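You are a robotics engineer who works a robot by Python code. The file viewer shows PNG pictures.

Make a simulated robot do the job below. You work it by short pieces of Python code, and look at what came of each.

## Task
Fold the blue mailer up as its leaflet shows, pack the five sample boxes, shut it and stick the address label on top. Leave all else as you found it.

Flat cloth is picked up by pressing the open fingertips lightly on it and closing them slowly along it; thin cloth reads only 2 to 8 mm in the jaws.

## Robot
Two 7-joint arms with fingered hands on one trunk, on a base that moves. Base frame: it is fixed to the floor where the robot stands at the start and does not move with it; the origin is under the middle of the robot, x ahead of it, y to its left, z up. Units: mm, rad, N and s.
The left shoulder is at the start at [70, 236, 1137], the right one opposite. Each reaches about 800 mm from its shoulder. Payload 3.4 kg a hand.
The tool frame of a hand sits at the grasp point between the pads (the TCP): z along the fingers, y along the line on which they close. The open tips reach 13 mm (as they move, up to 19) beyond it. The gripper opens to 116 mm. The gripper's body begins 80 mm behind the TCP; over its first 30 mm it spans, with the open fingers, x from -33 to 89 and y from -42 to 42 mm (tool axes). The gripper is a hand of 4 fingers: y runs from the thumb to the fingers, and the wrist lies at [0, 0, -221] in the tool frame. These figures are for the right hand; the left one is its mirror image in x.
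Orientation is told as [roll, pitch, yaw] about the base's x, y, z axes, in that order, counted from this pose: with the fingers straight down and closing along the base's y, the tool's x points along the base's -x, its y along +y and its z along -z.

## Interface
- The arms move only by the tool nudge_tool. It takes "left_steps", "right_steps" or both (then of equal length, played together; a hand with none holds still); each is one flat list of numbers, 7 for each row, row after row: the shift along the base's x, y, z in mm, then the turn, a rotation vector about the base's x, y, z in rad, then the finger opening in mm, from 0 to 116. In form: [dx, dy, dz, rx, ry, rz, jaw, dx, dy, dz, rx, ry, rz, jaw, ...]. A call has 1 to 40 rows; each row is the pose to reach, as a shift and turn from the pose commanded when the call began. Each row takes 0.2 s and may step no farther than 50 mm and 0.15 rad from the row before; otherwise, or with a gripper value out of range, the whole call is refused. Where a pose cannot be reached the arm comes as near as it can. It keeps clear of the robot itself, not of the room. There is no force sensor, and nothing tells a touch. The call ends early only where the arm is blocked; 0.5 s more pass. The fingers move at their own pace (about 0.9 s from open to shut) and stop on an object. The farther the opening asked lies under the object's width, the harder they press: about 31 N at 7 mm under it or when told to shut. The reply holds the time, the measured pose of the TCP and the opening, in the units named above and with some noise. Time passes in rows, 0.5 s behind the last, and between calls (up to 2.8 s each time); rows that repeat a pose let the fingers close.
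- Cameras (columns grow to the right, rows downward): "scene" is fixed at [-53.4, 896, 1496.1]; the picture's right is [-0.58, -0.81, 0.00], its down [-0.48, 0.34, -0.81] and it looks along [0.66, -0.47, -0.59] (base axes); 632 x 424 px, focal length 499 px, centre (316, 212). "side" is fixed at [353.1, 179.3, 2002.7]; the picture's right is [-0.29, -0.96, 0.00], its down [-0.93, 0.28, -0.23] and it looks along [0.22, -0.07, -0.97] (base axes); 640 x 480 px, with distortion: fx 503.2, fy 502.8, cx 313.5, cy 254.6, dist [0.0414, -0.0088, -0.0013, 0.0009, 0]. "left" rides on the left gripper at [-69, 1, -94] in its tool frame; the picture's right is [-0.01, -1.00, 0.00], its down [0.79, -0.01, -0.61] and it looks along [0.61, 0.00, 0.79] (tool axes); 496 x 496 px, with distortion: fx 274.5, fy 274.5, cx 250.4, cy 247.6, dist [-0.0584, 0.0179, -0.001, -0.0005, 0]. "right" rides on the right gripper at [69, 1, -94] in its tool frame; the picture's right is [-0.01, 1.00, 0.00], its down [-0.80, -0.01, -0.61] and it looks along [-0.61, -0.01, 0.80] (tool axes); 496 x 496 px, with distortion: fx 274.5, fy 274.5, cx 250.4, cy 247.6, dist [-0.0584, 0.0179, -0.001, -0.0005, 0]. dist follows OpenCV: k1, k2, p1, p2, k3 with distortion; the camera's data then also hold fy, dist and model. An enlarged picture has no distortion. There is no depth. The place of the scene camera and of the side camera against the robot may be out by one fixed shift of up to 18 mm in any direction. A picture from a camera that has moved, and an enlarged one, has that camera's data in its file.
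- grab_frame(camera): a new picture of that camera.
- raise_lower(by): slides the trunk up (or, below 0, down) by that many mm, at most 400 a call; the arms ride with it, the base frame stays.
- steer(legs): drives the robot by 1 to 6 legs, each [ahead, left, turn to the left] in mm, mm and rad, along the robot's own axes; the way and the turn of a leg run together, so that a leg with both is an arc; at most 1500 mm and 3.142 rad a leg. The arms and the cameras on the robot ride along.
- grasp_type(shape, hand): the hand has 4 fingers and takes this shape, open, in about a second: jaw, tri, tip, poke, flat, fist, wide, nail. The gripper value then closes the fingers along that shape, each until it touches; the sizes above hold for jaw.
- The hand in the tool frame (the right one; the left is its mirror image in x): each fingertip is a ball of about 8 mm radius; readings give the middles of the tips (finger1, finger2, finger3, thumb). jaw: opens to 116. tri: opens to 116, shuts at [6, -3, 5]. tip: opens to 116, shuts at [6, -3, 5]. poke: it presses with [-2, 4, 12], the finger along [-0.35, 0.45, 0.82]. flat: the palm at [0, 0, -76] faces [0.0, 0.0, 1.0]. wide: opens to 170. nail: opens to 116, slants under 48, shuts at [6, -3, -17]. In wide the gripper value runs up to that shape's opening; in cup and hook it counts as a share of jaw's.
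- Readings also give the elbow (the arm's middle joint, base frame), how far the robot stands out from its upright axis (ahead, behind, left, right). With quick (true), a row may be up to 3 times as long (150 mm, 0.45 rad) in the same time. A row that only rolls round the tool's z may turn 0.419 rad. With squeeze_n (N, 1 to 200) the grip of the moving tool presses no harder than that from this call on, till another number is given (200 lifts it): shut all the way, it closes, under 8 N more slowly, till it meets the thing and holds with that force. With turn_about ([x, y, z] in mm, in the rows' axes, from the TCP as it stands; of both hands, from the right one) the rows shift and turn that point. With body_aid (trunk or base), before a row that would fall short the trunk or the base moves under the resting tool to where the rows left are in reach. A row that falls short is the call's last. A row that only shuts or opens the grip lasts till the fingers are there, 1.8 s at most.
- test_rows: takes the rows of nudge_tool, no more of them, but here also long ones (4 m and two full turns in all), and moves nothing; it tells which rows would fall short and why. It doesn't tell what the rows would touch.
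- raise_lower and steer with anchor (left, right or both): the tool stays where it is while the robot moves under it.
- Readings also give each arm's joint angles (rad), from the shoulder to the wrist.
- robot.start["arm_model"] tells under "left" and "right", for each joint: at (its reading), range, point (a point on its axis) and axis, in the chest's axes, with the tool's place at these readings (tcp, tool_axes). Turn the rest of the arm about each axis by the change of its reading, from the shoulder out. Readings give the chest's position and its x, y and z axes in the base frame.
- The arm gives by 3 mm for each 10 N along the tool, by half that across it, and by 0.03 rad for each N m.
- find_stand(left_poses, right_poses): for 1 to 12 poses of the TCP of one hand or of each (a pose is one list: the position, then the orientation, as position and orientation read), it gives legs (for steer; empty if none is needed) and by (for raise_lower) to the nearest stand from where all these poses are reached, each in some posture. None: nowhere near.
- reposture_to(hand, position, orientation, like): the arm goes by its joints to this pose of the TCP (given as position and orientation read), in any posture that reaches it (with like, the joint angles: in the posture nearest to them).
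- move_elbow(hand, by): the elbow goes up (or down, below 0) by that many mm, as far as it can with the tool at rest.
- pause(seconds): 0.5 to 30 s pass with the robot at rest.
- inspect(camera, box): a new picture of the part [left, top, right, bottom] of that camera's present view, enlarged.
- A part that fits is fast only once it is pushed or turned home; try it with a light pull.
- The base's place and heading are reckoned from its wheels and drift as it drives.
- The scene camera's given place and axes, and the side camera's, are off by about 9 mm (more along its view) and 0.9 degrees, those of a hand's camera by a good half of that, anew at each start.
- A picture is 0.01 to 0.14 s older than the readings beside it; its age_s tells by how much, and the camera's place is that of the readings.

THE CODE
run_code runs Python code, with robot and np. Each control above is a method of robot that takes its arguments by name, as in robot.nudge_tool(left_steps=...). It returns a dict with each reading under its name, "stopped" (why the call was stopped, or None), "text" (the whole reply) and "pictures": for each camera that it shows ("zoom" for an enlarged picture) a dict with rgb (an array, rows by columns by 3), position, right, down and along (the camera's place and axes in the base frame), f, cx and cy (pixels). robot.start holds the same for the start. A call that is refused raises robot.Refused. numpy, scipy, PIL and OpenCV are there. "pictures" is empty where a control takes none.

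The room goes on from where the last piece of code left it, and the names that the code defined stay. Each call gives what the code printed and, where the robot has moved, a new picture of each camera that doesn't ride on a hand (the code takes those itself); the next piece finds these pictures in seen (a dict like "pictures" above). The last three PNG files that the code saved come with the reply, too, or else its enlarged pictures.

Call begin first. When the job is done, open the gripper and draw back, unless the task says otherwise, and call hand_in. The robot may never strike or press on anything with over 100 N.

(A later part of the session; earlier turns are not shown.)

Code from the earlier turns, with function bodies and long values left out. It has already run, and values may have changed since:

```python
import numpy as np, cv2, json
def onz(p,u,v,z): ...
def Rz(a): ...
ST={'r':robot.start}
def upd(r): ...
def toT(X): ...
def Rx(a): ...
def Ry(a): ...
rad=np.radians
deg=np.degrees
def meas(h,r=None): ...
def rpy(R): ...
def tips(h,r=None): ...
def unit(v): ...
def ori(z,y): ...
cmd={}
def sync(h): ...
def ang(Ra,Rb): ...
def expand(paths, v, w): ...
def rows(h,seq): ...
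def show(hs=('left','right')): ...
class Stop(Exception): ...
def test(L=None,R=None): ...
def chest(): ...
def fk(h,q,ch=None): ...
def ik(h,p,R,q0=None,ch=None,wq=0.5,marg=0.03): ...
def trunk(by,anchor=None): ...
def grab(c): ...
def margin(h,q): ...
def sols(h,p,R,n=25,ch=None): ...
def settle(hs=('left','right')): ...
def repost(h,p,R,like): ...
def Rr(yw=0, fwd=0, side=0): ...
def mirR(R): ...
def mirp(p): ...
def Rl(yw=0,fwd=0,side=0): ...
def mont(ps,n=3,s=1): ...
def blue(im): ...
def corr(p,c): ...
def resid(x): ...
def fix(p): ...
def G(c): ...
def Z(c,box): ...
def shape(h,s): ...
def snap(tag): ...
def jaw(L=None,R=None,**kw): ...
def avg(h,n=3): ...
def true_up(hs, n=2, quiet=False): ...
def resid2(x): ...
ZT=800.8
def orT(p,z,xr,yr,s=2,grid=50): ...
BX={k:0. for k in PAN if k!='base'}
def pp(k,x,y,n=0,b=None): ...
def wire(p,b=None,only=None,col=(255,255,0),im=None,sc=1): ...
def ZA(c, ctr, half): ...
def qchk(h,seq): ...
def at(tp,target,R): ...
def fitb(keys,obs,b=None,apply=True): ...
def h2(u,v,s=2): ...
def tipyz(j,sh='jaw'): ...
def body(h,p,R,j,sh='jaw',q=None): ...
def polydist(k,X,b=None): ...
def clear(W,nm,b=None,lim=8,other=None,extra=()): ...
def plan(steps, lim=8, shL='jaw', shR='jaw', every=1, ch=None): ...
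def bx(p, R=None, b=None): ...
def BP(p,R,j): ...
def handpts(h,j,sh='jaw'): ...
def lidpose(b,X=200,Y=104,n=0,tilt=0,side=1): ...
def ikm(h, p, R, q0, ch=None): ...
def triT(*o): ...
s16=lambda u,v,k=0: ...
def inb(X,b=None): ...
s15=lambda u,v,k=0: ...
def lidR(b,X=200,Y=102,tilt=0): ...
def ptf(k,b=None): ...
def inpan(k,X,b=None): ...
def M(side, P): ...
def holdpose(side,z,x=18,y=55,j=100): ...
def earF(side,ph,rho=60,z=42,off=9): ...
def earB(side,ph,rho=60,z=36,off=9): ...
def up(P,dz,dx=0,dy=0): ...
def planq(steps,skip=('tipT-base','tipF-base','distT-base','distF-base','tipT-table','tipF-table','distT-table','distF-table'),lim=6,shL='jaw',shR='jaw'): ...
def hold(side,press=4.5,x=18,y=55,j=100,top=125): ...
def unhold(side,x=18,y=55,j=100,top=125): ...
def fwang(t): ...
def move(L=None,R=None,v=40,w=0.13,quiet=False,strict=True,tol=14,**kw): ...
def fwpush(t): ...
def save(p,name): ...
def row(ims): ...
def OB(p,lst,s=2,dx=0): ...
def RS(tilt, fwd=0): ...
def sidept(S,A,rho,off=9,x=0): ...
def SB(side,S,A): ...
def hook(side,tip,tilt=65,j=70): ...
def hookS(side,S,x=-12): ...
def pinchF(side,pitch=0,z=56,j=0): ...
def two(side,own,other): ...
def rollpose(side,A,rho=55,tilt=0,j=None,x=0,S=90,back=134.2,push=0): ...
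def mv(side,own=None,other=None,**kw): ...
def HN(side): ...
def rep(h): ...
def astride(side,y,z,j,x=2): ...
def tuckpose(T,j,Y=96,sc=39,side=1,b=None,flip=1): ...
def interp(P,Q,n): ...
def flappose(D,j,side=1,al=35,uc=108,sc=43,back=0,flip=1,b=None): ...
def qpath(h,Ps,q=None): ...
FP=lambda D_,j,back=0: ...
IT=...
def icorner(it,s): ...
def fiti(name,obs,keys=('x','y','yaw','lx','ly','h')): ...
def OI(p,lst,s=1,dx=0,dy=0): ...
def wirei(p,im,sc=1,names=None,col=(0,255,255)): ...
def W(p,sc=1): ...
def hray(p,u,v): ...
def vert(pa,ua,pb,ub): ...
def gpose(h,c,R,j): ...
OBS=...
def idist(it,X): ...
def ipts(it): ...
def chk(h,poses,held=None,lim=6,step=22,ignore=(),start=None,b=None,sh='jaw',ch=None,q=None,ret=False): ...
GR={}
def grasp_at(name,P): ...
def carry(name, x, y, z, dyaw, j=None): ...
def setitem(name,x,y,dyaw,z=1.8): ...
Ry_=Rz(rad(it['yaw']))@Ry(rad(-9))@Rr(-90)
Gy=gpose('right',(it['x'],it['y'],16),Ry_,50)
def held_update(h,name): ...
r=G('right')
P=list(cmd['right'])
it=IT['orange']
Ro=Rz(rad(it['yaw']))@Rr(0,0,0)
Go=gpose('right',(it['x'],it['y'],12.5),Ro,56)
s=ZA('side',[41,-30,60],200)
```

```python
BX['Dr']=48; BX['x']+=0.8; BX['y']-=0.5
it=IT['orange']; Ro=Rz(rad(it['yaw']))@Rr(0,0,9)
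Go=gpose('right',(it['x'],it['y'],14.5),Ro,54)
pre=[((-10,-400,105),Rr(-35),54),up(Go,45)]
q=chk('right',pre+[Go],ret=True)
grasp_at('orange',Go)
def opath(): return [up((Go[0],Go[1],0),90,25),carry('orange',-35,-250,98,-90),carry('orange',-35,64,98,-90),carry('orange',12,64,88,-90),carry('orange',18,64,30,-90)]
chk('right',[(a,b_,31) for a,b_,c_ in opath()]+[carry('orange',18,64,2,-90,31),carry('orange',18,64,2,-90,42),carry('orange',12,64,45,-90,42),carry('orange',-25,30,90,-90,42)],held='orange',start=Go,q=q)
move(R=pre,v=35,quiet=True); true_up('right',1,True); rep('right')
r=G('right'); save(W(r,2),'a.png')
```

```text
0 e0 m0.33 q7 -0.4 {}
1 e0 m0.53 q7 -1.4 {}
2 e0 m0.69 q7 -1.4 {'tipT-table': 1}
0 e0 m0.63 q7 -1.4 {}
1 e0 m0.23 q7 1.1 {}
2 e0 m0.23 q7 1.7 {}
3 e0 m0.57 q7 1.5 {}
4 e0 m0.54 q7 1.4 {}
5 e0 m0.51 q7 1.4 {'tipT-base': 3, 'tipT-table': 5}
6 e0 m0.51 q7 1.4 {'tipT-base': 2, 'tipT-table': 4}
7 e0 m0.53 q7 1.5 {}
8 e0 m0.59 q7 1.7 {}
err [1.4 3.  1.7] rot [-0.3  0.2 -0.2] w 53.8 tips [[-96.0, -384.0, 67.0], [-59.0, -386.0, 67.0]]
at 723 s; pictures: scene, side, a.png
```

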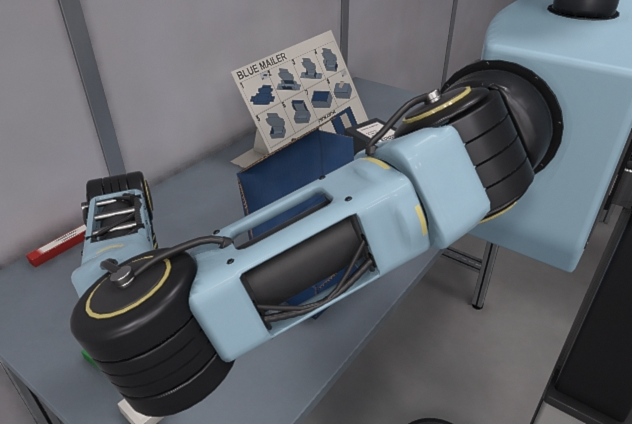

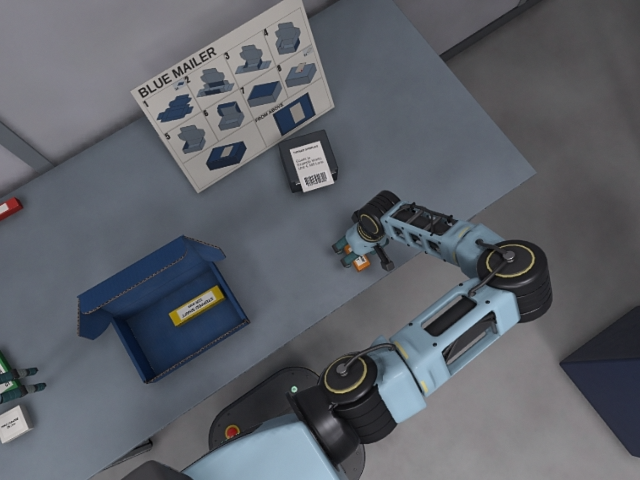

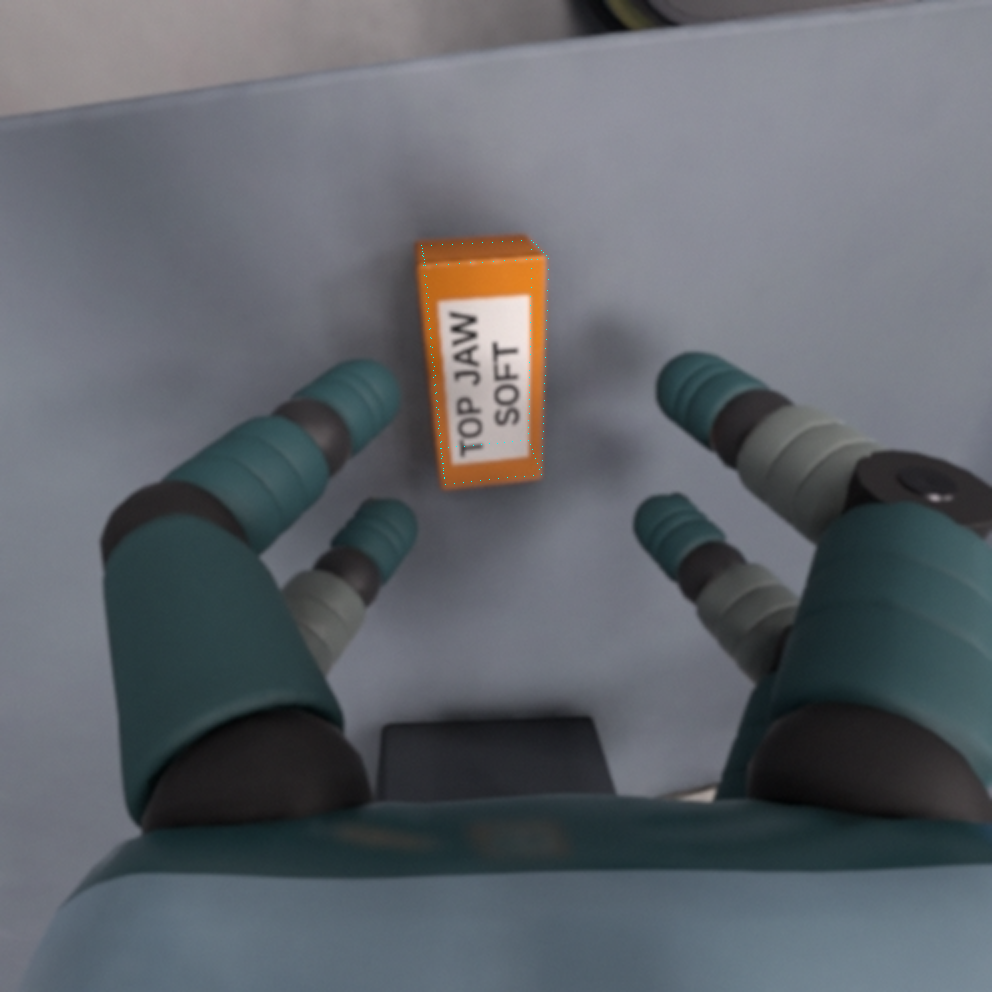

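```python
move(R=[up((Go[0],Go[1],48),8)],v=12,quiet=True); true_up('right',1,True)
move(R=[(Go[0],Go[1],46)],v=6,quiet=True); rep('right')
move(R=[(None,None,0)]*3,quiet=True,squeeze_n=20); rep('right')
grasp_at('orange',(*meas('right'),0))
move(R=[up((Go[0],Go[1],0),10)],v=5,quiet=True); move(R=opath()[:1],v=25,quiet=True); rep('right')
assert 25<ST['r']['right_width']<36
move(R=opath()[1:],v=30,quiet=True); true_up('right',1,True); rep('right')
held_update('right','orange')
r=G('right'); s=ZA('side',[41,-30,60],200)
save(row([W(r,2),W(s,2)]),'a.png')
```

```text
err [ 0.9 -0.3  0.8] rot [ 0.1 -0.1 -0.2] w 46.1 tips [[-97.0, -391.0, 21.0], [-58.0, -393.0, 21.0]]
err [ 0.6 -0.4  0.5] rot [ 0.1 -0.1 -0.2] w 30.1 tips [[-97.0, -401.0, 19.0], [-60.0, -404.0, 19.0]]
err [-0.4 -0.5  0.5] rot [ 0.  -0.1 -0.2] w 30.1 tips [[-73.0, -401.0, 109.0], [-36.0, -403.0, 109.0]]
err [-0.5 -0.7  0.3] rot [-0.1  0.2 -0.1] w 29.9 tips [[38.0, 81.0, 49.0], [37.0, 44.0, 49.0]]
at 738 s; pictures: scene, side, a.png
```

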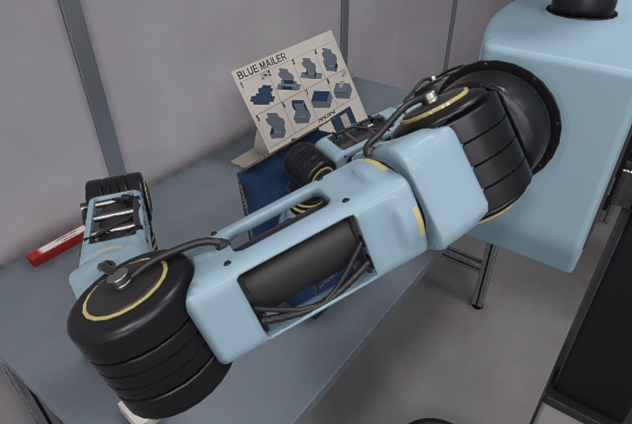

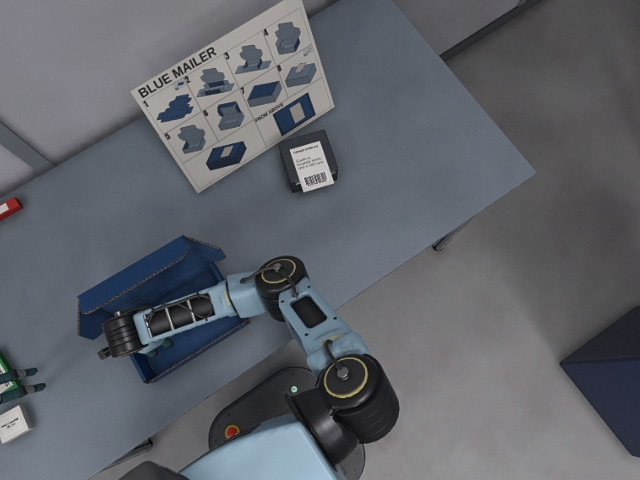

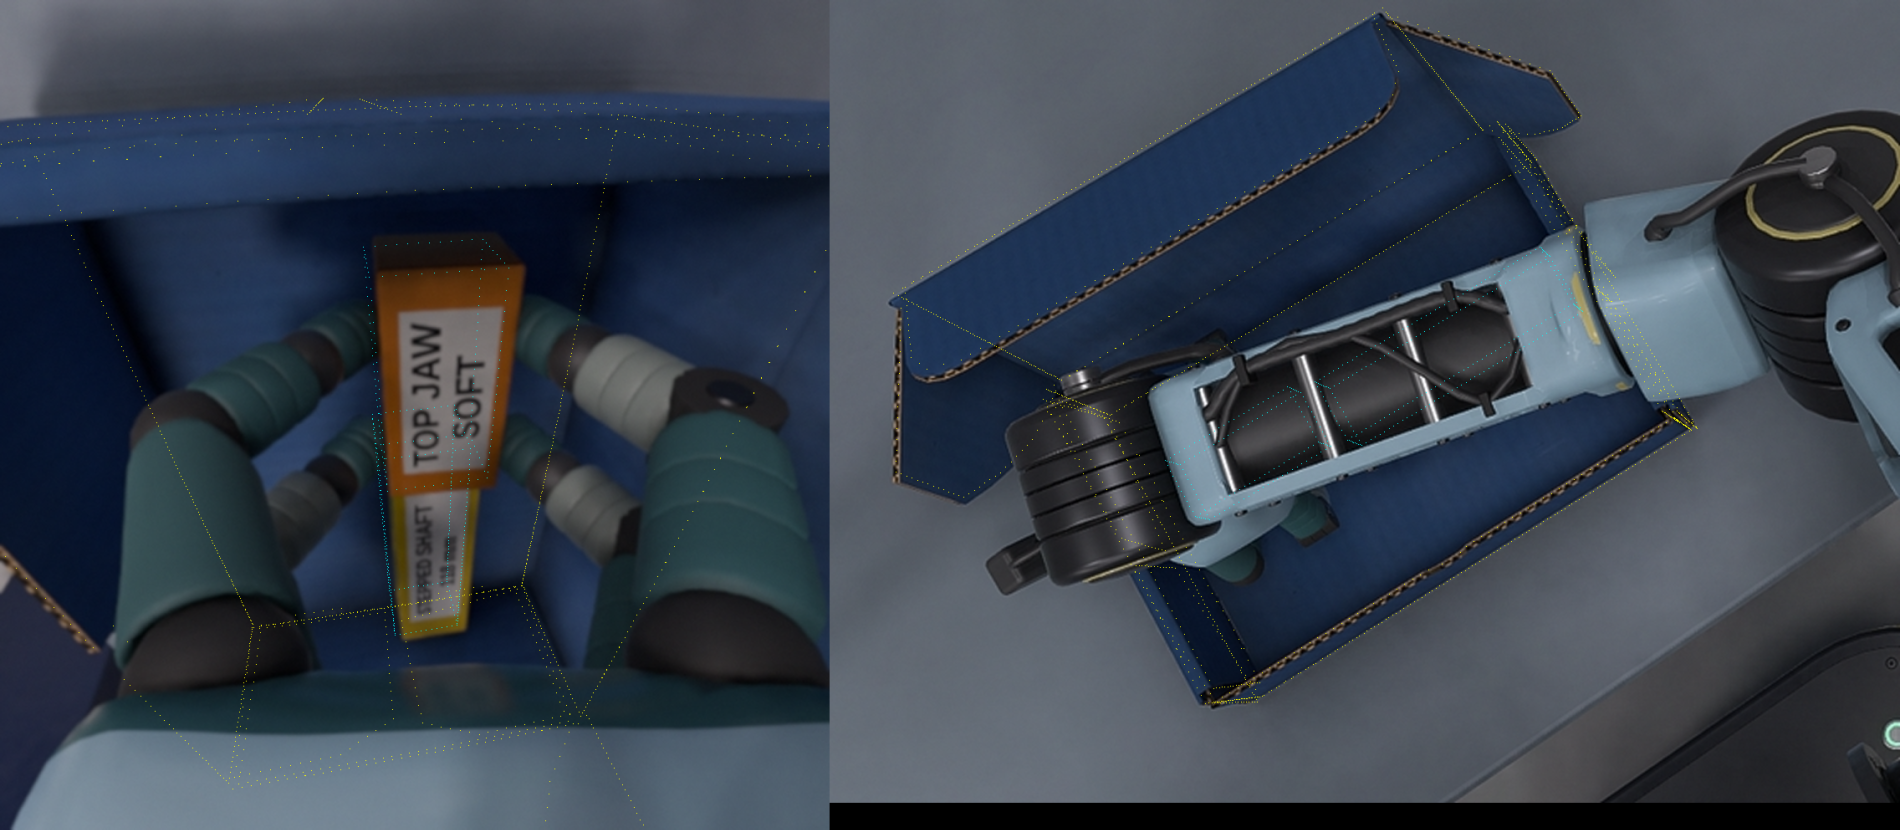

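```python
move(R=[carry('orange',18,64,8,-90)],v=12,quiet=True); move(R=[carry('orange',18,64,2,-90)],v=3,quiet=True); rep('right')
held_update('right','orange'); IT['orange']['z']=1.8
move(R=[(None,None,42)]*3,quiet=True)
move(R=[carry('orange',16,64,30,-90,42),carry('orange',-5,20,45,-90,42)],v=12,quiet=True)
def pushX(xf,y,z,j,tilt=8,h='right'):
    # far finger pair touches the plane X=xf (box frame) at height z
    R=Rr(0,tilt) if h=='right' else Rl(0,tilt); tp=(-19 if h=='right' else 19,0,4.7)
    return BP(at(tp,(xf-8,y,z),R),R,j)
pre=[BP((-5,0,55),Rr(-45,5),24),pushX(-4,52,45,24),pushX(-4,52,17.5,24)]
chk('right',pre+[pushX(47,52,17.5,24),pushX(35,52,18,24),pushX(-4,50,18,24),pushX(-4,-42,18,46),pushX(45,-42,17.5,46)],ignore=('yellow','orange'))
chk('right',pre)
```

```text
err [-2.2  0.   0.8] rot [-0.2  0.3 -0. ] w 29.9 tips [[37.0, 82.0, 22.0], [36.0, 44.0, 21.0]]
0 e0 m0.59 q7 0.7 {}
1 e0 m0.59 q7 0.1 {}
2 e0 m0.59 q7 -0.0 {'tipT-base': 2, 'tipF-base': 2, 'tipT-table': 4, 'tipF-table': 4}
3 e0 m0.55 q7 -0.2 {'tipT-base': 2, 'tipF-base': 2, 'tipT-table': 4, 'tipF-table': 4}
4 e0 m0.56 q7 -0.2 {'tipT-base': 3, 'tipF-base': 3, 'tipT-table': 5, 'tipF-table': 5}
5 e0 m0.59 q7 -0.1 {'tipT-base': 3, 'tipF-base': 3, 'tipT-table': 5, 'tipF-table': 5}
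6 e0 m0.61 q7 -0.1 {'tipT-base': 3, 'tipF-base': 3, 'tipT-table': 5, 'tipF-table': 5}
7 e0 m0.68 q7 -0.2 {'tipT-base': 2, 'tipF-base': 2, 'tipT-table': 4, 'tipF-table': 4}
0 e0 m0.59 q7 0.7 {}
1 e0 m0.59 q7 0.1 {}
2 e0 m0.59 q7 -0.0 {'tipT-base': 2, 'tipF-base': 2, 'tipT-table': 4, 'tipF-table': 4, 'distT-yellow': 6, 'tipT-orange': 4, 'distT-orange': 6, 'tipF-orange': 4, 'distF-orange': 5}
at 743 s; pictures: scene, side
```

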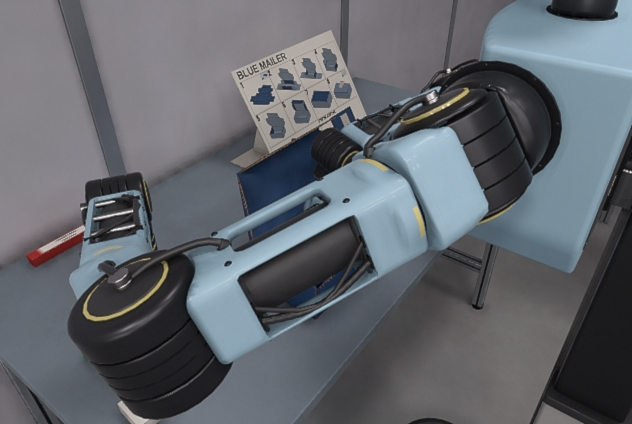

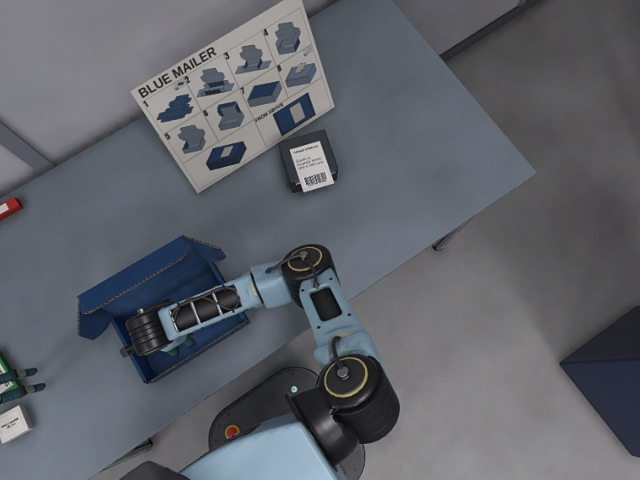

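```python
pre=[BP((-5,0,55),Rr(-45,5),20),pushX(-6,55,45,20),pushX(-6,55,22,20)]
move(R=pre,v=25,quiet=True); true_up('right',1,True)
move(R=[pushX(-5,55,17.5,20)],v=5,quiet=True); rep('right')
move(R=[pushX(46,55,17.5,20)],v=6,quiet=True,tol=8); rep('right')
move(R=[pushX(-5,52,18.5,20)],v=15,quiet=True)
setitem('orange',62,64,-90)
r=G('right'); s=ZA('side',[41,-30,60],200)
save(row([W(r,2),W(s,2)]),'a.png')
```

```text
err [-0.2  0.2  0.9] rot [-0.1 -0.1 -0. ] w 18.7 tips [[-51.0, 73.0, 12.0], [-13.0, 73.0, 18.0]]
err [-0.2  2.2  1.9] rot [-0.2 -0.2 -0. ] w 19.2 tips [[0.0, 75.0, 13.0], [38.0, 75.0, 19.0]]
at 752 s; pictures: scene, side, a.png
```

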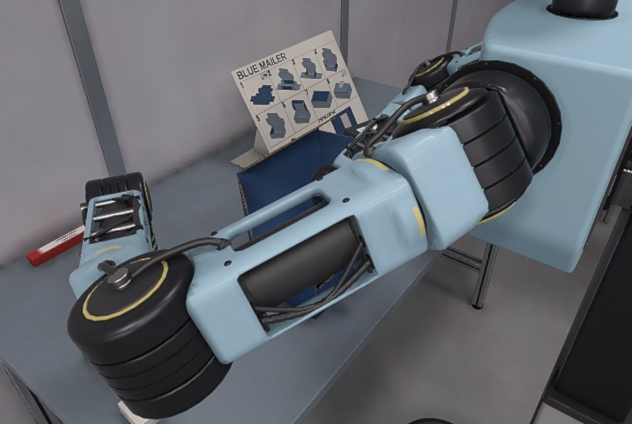

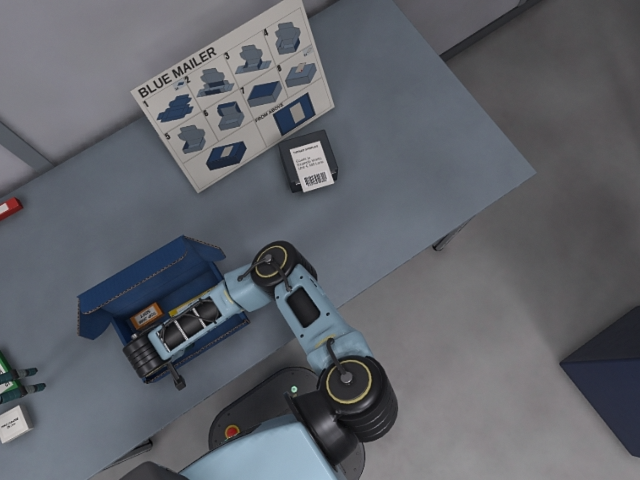

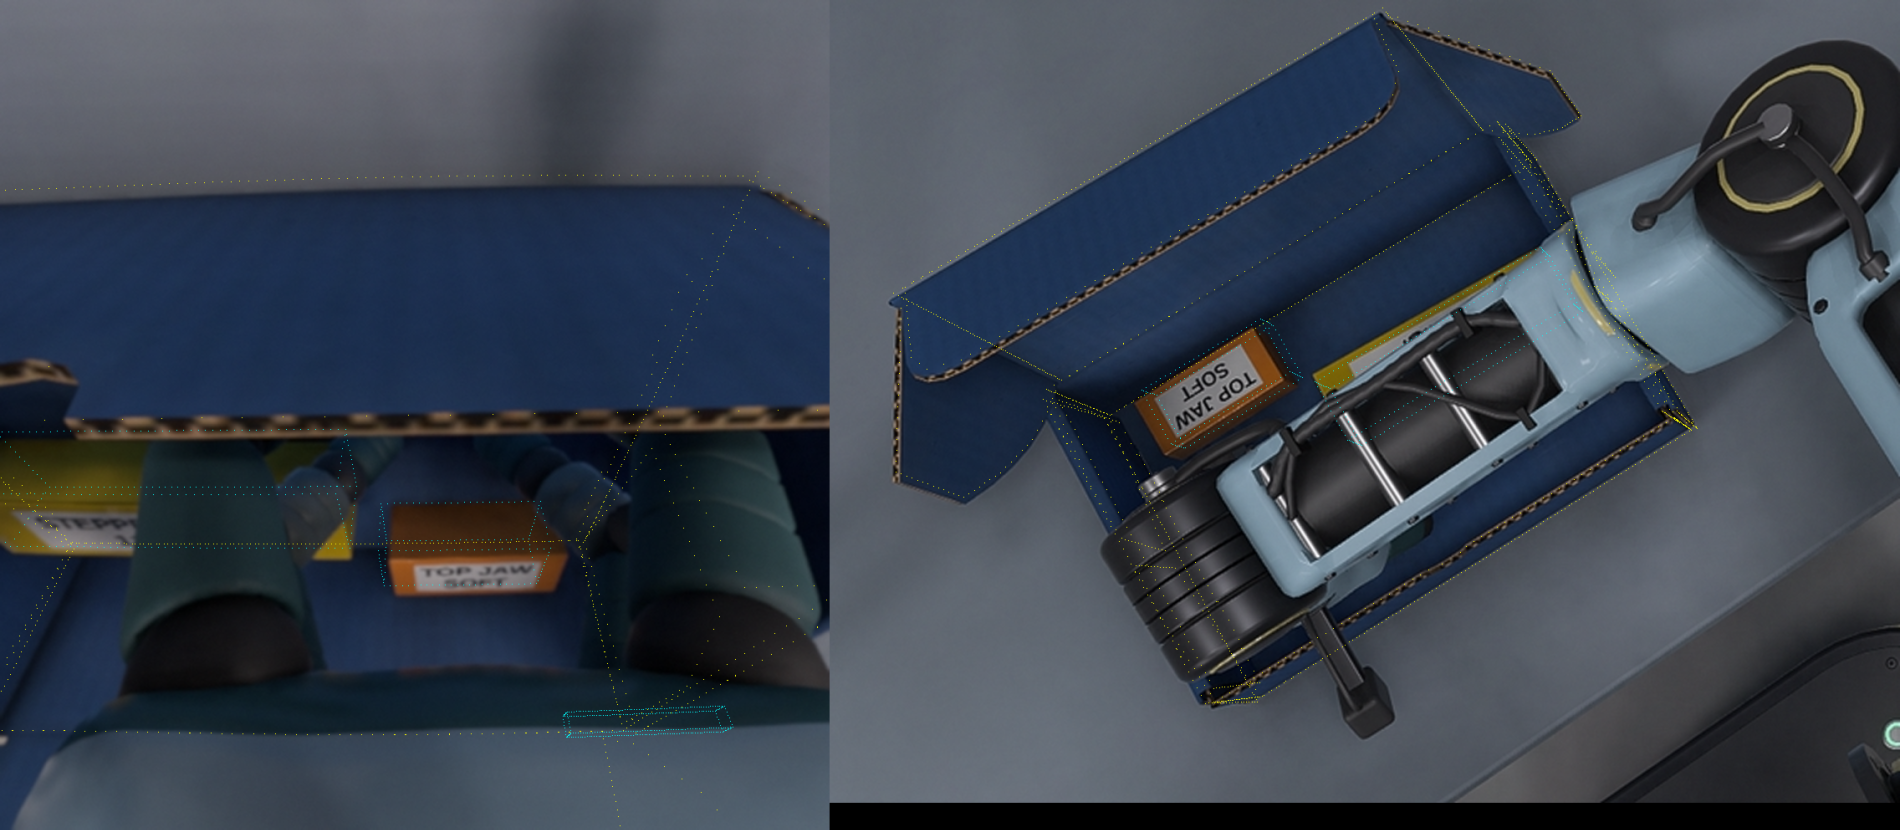

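```python
setitem('orange',61.5,68.5,-90)
move(R=[pushX(-7,-42,19,46)],v=20,quiet=True); move(R=[pushX(-6,-42,17.5,46)],v=20,quiet=True); rep('right')
move(R=[pushX(45,-42,17.5,46)],v=6,quiet=True,tol=8); rep('right')
setitem('yellow',62,-42,0)
ex=[pushX(10,-40,22,46),pushX(-5,-35,115,46),BP((-30,-250,115),Rr(0,0),46)]
chk('right',ex,ignore=('yellow',))
move(R=ex,v=30,quiet=True)
s=ZA('side',[41,-30,60],200); save(W(s,2),'a.png')
```

```text
err [-0.9  0.9  3.7] rot [-0.2 -0.1 -0.2] w 44.7 tips [[-53.0, -10.0, 16.0], [-15.0, -9.0, 21.0]]
err [-1.2  0.3  2. ] rot [-0.2 -0.1 -0.2] w 45.7 tips [[-2.0, -11.0, 14.0], [36.0, -10.0, 19.0]]
0 e0 m0.73 q7 -0.1 {'tipT-base': 5, 'tipF-base': 5}
1 e0 m0.48 q7 0.0 {}
2 e0 m0.35 q7 -0.6 {}
at 760 s; pictures: scene, side, a.png
```

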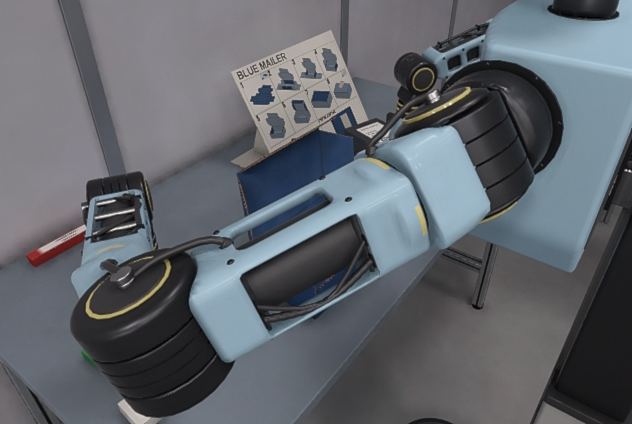

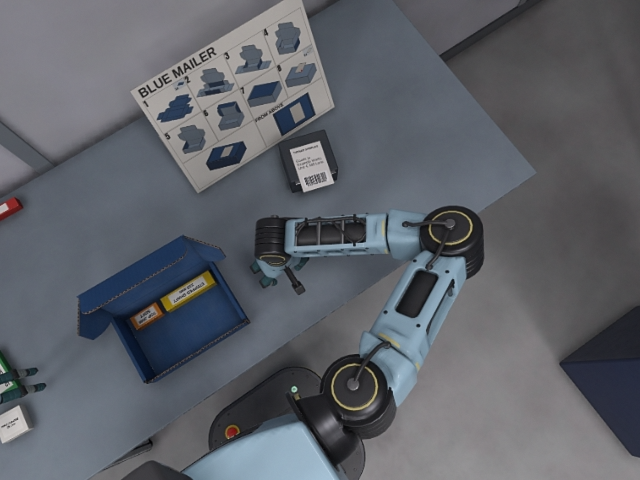

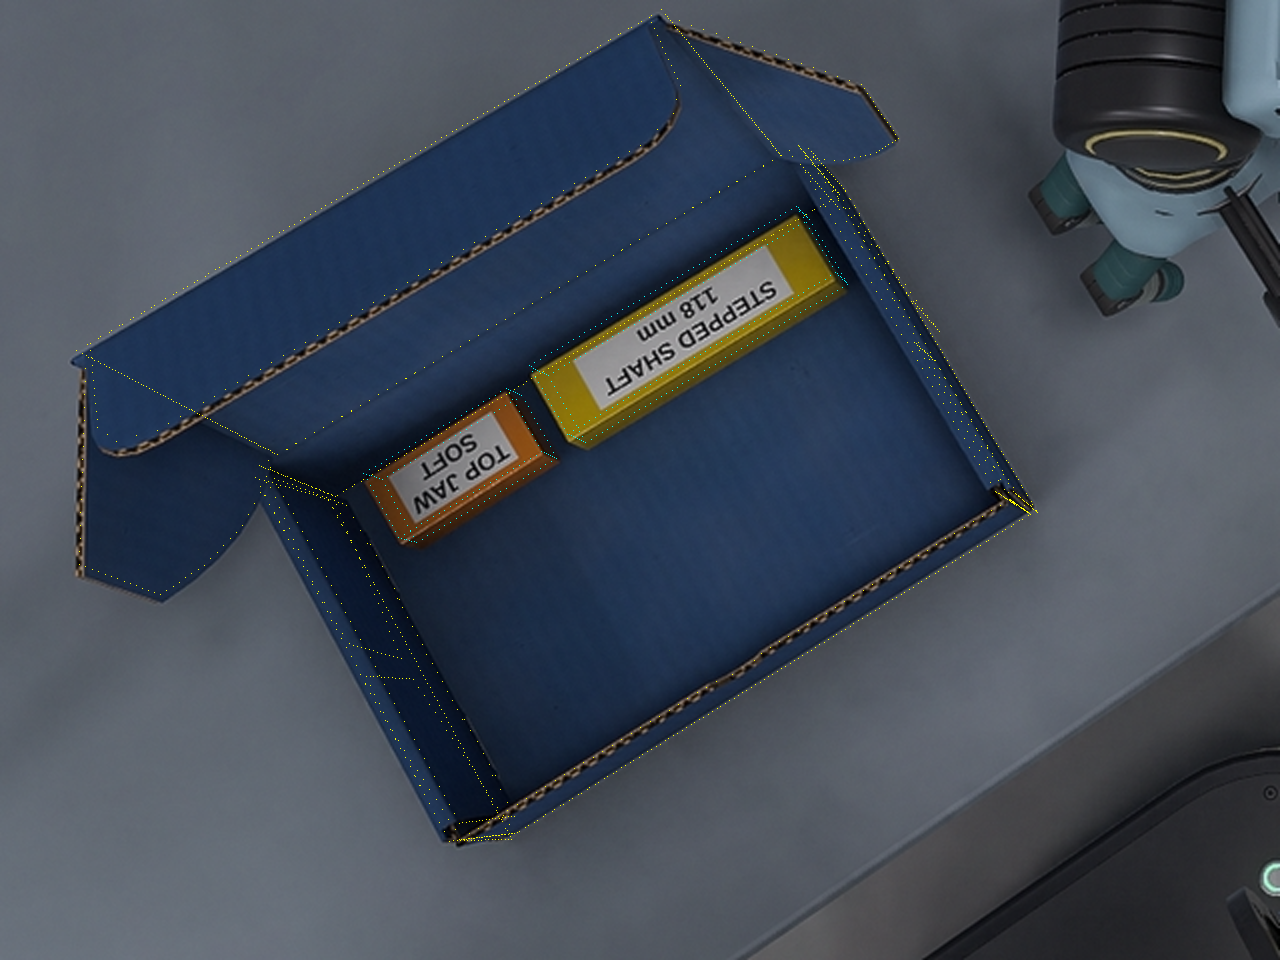

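```python
BX['x']-=0.8; BX['y']+=0.5; setitem('yellow',60.5,-40.7,0); setitem('orange',61,68.5,-90)
P=[((-40,-520,110),Rr(0),46),((-250,-580,70),Rr(10,5),46),((-262,-560,-150),Rr(35,30),116)]
chk('right',P,lim=25)
```

```text
0 e0 m0.38 q7 -1.5 {}
1 e0 m0.49 q7 -2.4 {}
2 e125 m0.02 q7 -3.0 {}
at 760 s; pictures: none, as the robot has not moved
```

```python
for Pe in [((-225,-400,-130),Rr(0,30),116),((-225,-400,-130),Rr(15,35),116),((-225,-450,-120),Rr(-10,35,20),116)]:
    print(Pe[0]); chk('right',[((-60,-460,100),Rr(0),46),((-235,-500,60),Rr(-15,10),46),Pe],lim=25)
```

```text
(-225, -400, -130)
0 e0 m0.37 q7 -1.2 {}
1 e0 m0.33 q7 -0.3 {}
2 e0 m0.38 q7 1.1 {}
(-225, -400, -130)
0 e0 m0.37 q7 -1.2 {}
1 e0 m0.33 q7 -0.3 {}
2 e0 m0.38 q7 1.2 {}
(-225, -450, -120)
0 e0 m0.37 q7 -1.2 {}
1 e0 m0.33 q7 -0.3 {}
2 e0 m0.41 q7 1.9 {}
at 760 s; pictures: none, as the robot has not moved
```

```python
q_r0=list(ST['r']['right_joint angles']); Pr0=list(cmd['right'])
PV=[((-60,-460,100),Rr(0),46),((-235,-500,60),Rr(-15,10),46),((-225,-420,-120),Rr(12,35),116)]
move(R=PV,v=30,w=0.1)
r=G('right'); save(cv2.resize(np.asarray(r['rgb']),None,fx=2,fy=2,interpolation=cv2.INTER_CUBIC),'a.png')
```

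```text
right p [-225.6 -419.2 -119.2] err [-0.6  0.8  0.8] rot [ 0.2 -0.   0. ] w 115.8 q [ 0.25  1.19 -2.07  1.46 -1.35 -0.86  1.2 ] elb [-279. -486.  353.]
at 768 s; pictures: scene, side, a.png
```

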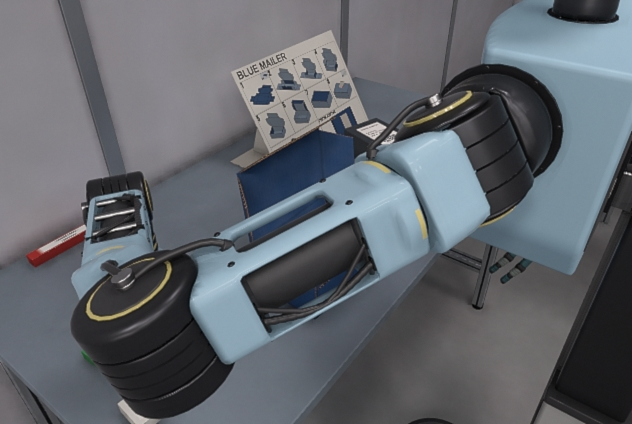

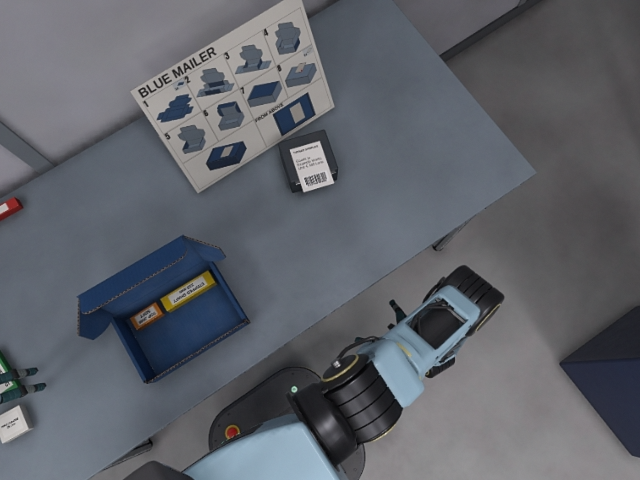

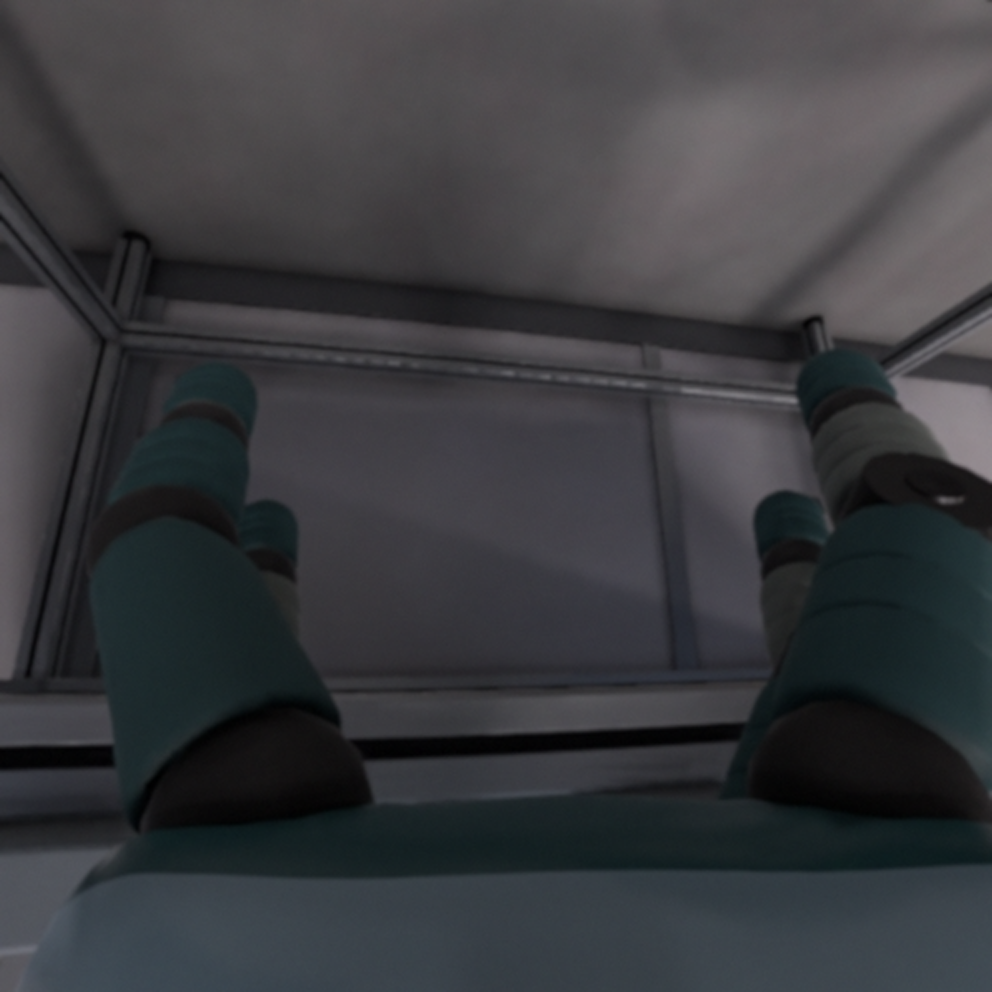

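```python
move(R=[PV[1],PV[0],((-35,-305,105),Rr(0),30)],v=30,w=0.1)
# reference for drift: where the fixed camera sees things before the drive
r0=robot.pause(seconds=0.5); upd(r0); POSE0=list(r0['robot x, y, heading']); print(POSE0)
s=G('side')
```

```text
right p [ -35.5 -307.   108.2] err [-0.5 -2.   3.2] rot [-0.2  0.  -0.2] w 29.3 q [-0.85  2.48  0.02  2.23 -1.68  0.44  2.74] elb [-116. -410.  605.]
[183.9, 342.3, 0.304]
at 773 s; pictures: scene, side
```

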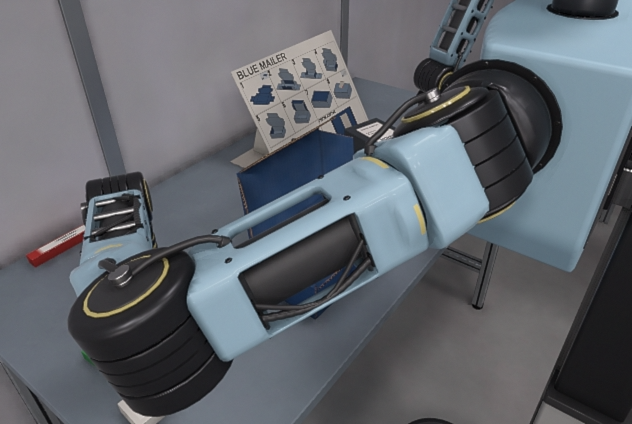

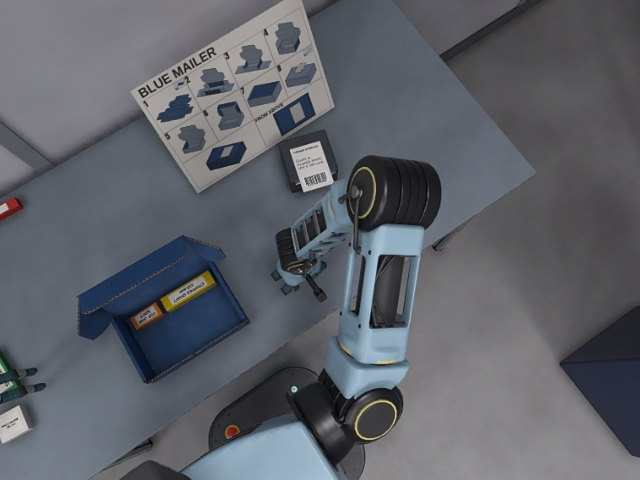

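```python
move(R=[((-50,-480,175),Rr(0),30)],v=30)
qn,e=ikm('right',np.array([-30,-480,175.]),Rr(-25),np.array(q_r0)); print(qn.round(2),e)
repost('right',np.array([-30,-480,175.]),Rr(-25),qn)
```

```text
right p [ -52.2 -478.8  177.6] err [-2.2  1.2  2.6] rot [ 0.1  0.1 -0.1] w 30.1 q [-0.09  2.19 -0.65  2.06 -1.18  0.7   1.68] elb [-261. -475.  622.]
[ 1.29  1.76 -1.61  1.98  1.49 -1.27 -0.91] 0.0030600643414792645
right p [ -29.2 -480.8  174.9] err [0. 0. 0.] rot [0. 0. 0.] w 30.1 q [ 1.18  1.76 -1.5   1.98  1.51 -1.25 -0.91] elb [-319. -517.  497.]
at 779 s; pictures: scene, side
```

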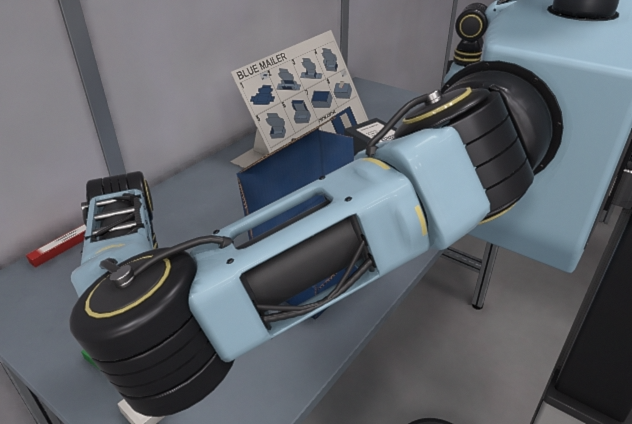

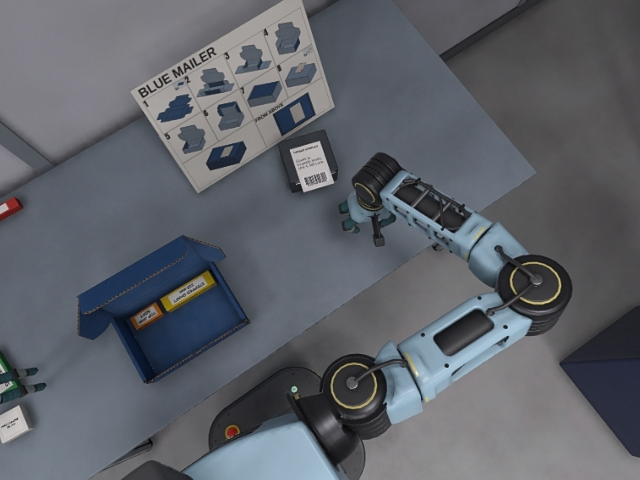

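```python
move(R=[((-50,-470,190),Rr(-25),30)],v=30,quiet=True)
r=upd(robot.steer(legs=[[225,0,0]])); print(r['stopped'],r['robot x, y, heading']); sync('left'); sync('right'); show()
l=G('left'); s=G('side')
save(row([W(l,2),W(s,2)]),'a.png')
```

```text
None [397.4, 409.3, 0.293]
left p [318.  328.8 120.1] err [0. 0. 0.] rot [0. 0. 0.] w 116.1 q [ 0.97  1.17 -1.26  1.75  1.3  -1.36 -0.99] elb [ 52. 472. 416.]
right p [ 178.1 -473.8  188.3] err [0. 0. 0.] rot [0. 0. 0.] w 30.1 q [ 1.18  1.86 -1.48  2.09  1.52 -1.26 -0.89] elb [-114. -513.  506.]
at 781 s; pictures: scene, side, a.png
```

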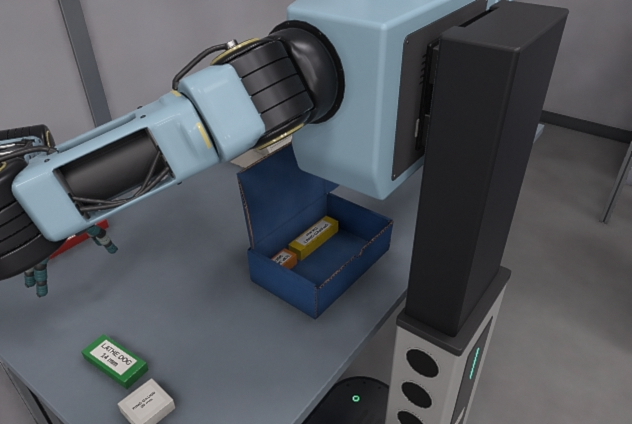

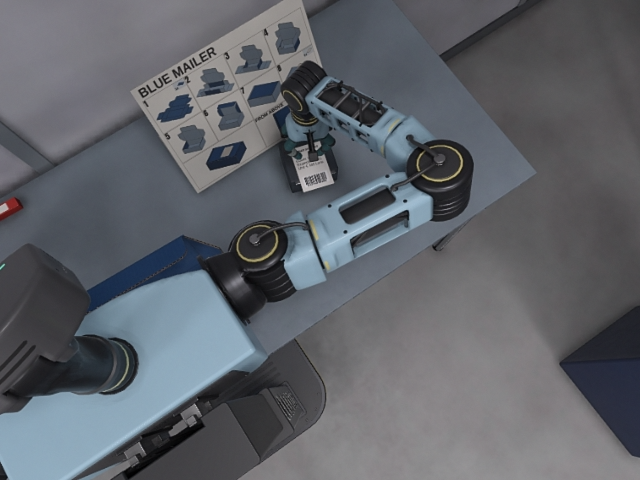

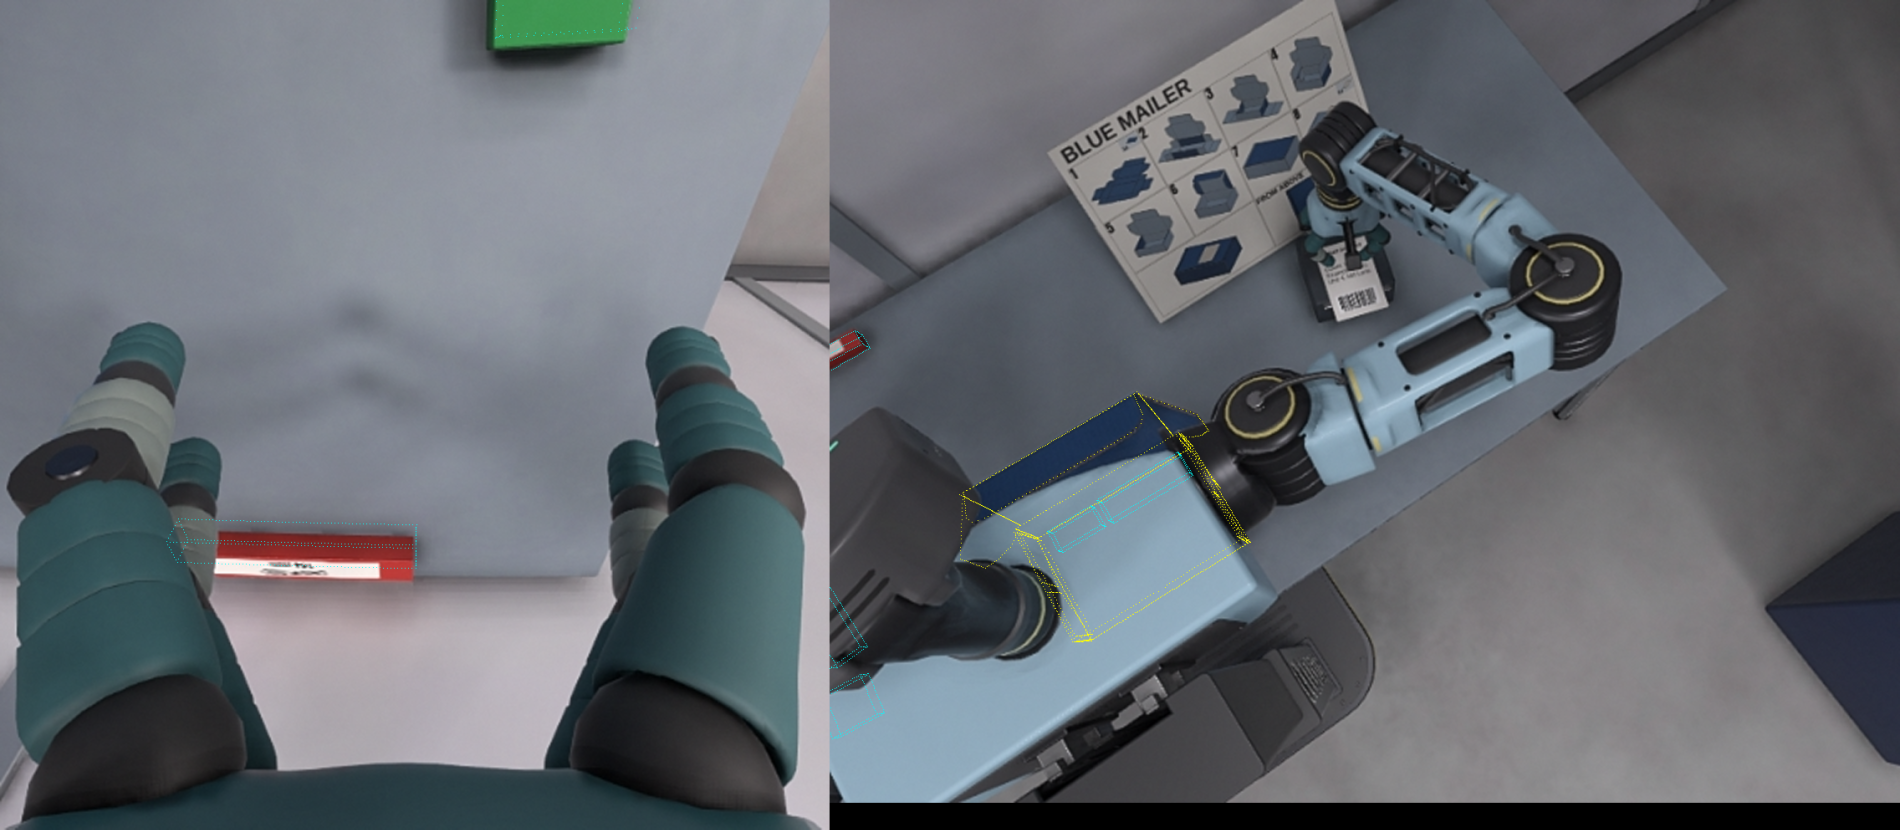

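```python
Rred=Ry(rad(-16))@Rl(-90)
IT['red']['x']+=12; OBS['wall']['x']+=10
P=[((380,280,115),Ry(rad(-8))@Rl(-45),80),((475,240,75),Rred,80)]
chk('left',P,lim=15)
move(L=P,v=30); l=G('left')
save(W(l,2),'a.png')
```

```text
0 e0 m0.66 q7 -0.1 {}
1 e0 m0.72 q7 0.6 {}
left p [472.8 240.   77.4] err [-2.2  0.   2.4] rot [ 0.2 -0.  -0. ] w 80.1 q [ 0.95  0.61 -1.16  1.18  0.95 -1.16  0.55] elb [136. 363. 353.]
at 785 s; pictures: scene, side, a.png
```

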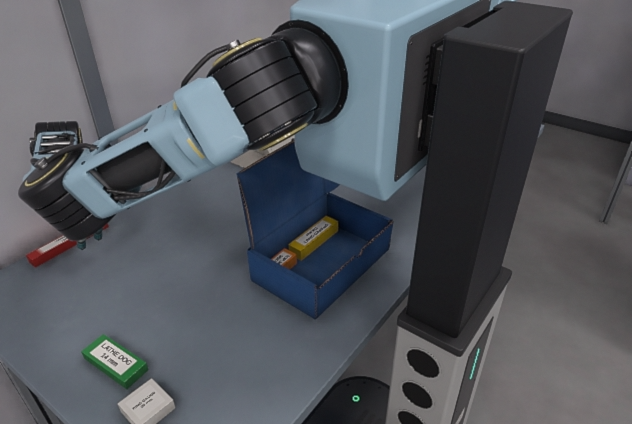

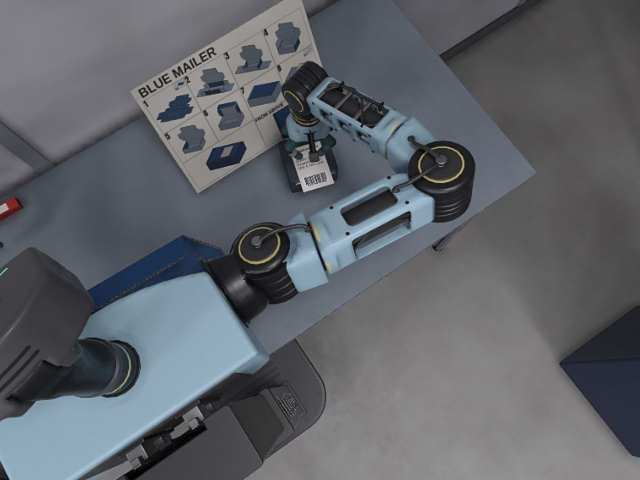

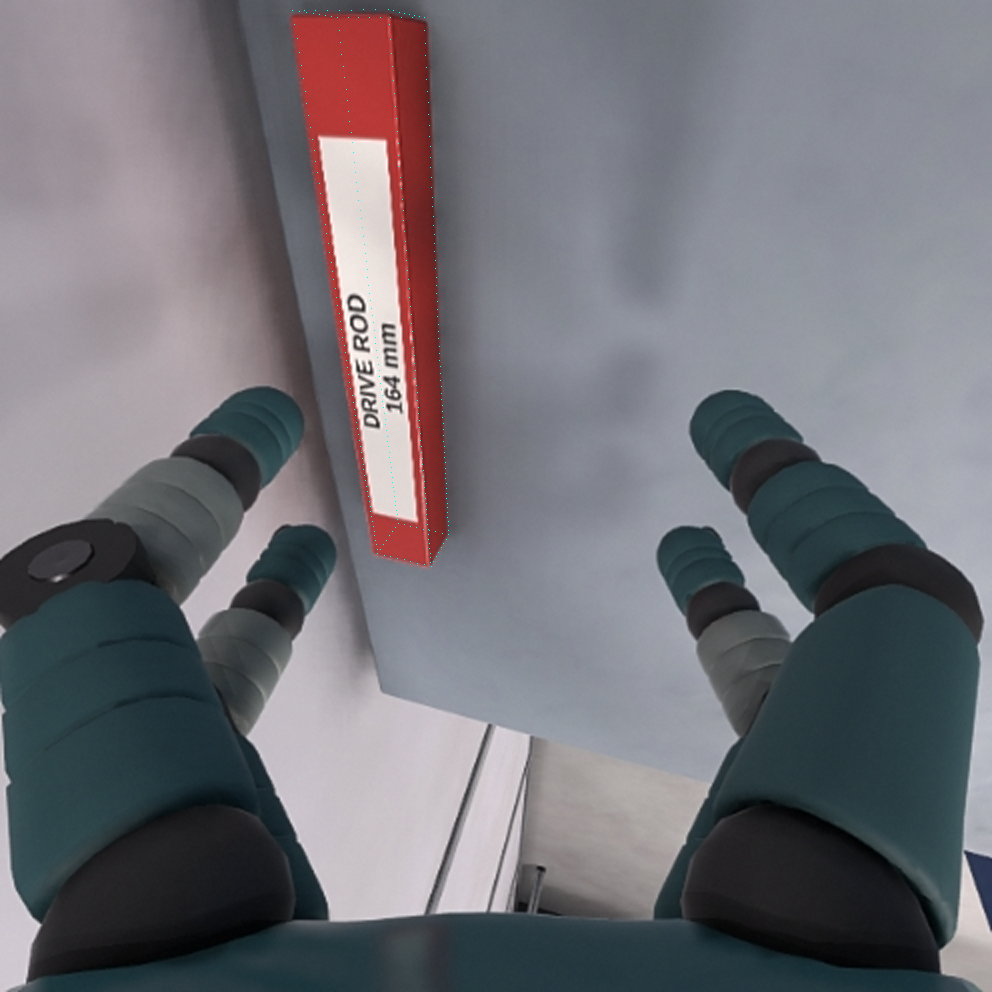

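```python
fiti('red',OI(l,[((1,-1,1),(292,16)),((-1,-1,1),(390,15)),((-1,-1,0),(426,23)),((1,1,1),(374,555)),((-1,1,1),(429,567)),((-1,1,0),(446,535))],2))
for uv in [(238,5),(280,250),(330,460),(381,690)]: print(toT(onz(l,*h2(*uv),ZT)).round(1))
it=IT['red']
for tilt,j in ((16,34),(20,34),(22,36)):
    R_=Rz(rad(it['yaw']))@Ry(rad(-tilt))@Rl(-90); Gr=gpose('left',(it['x'],it['y'],9.5+(j/2+8)*np.sin(rad(tilt))),R_,j)
    Wp,nm=body('left',*Gr); print(tilt,(Wp[:,0]+Wp[:,3]).max().round(1),Gr[0].round(1))
    chk('left',[up(Gr,32,-9),Gr],lim=5)
```

```text
red {'x': 530.2, 'y': 241.6, 'yaw': -1.1, 'lx': 24.5, 'ly': 172.7, 'h': 20.5, 'z': 0} resid 0.3
[570.1 151.1   0. ]
[573.3 214.    0. ]
[571.  298.9   0. ]
[571.4 474.3   0. ]
16 576.2 [528.9 241.6  20.9]
0 e0 m0.57 q7 0.3 {}
1 e8 m0.17 q7 0.1 {'tipT-table': 2, 'tipT-red': 4, 'tipF-red': 4, 'distF-wall': 4}
20 571.9 [528.6 241.6  22.5]
0 e0 m0.75 q7 0.4 {}
1 e0 m0.37 q7 0.2 {'tipT-table': 2, 'tipT-red': 3, 'tipF-red': 5}
22 570.1 [528.4 241.6  23.6]
0 e0 m0.82 q7 0.4 {}
1 e0 m0.51 q7 0.3 {'tipT-table': 1, 'tipT-red': 4}
at 785 s; pictures: none, as the robot has not moved
```

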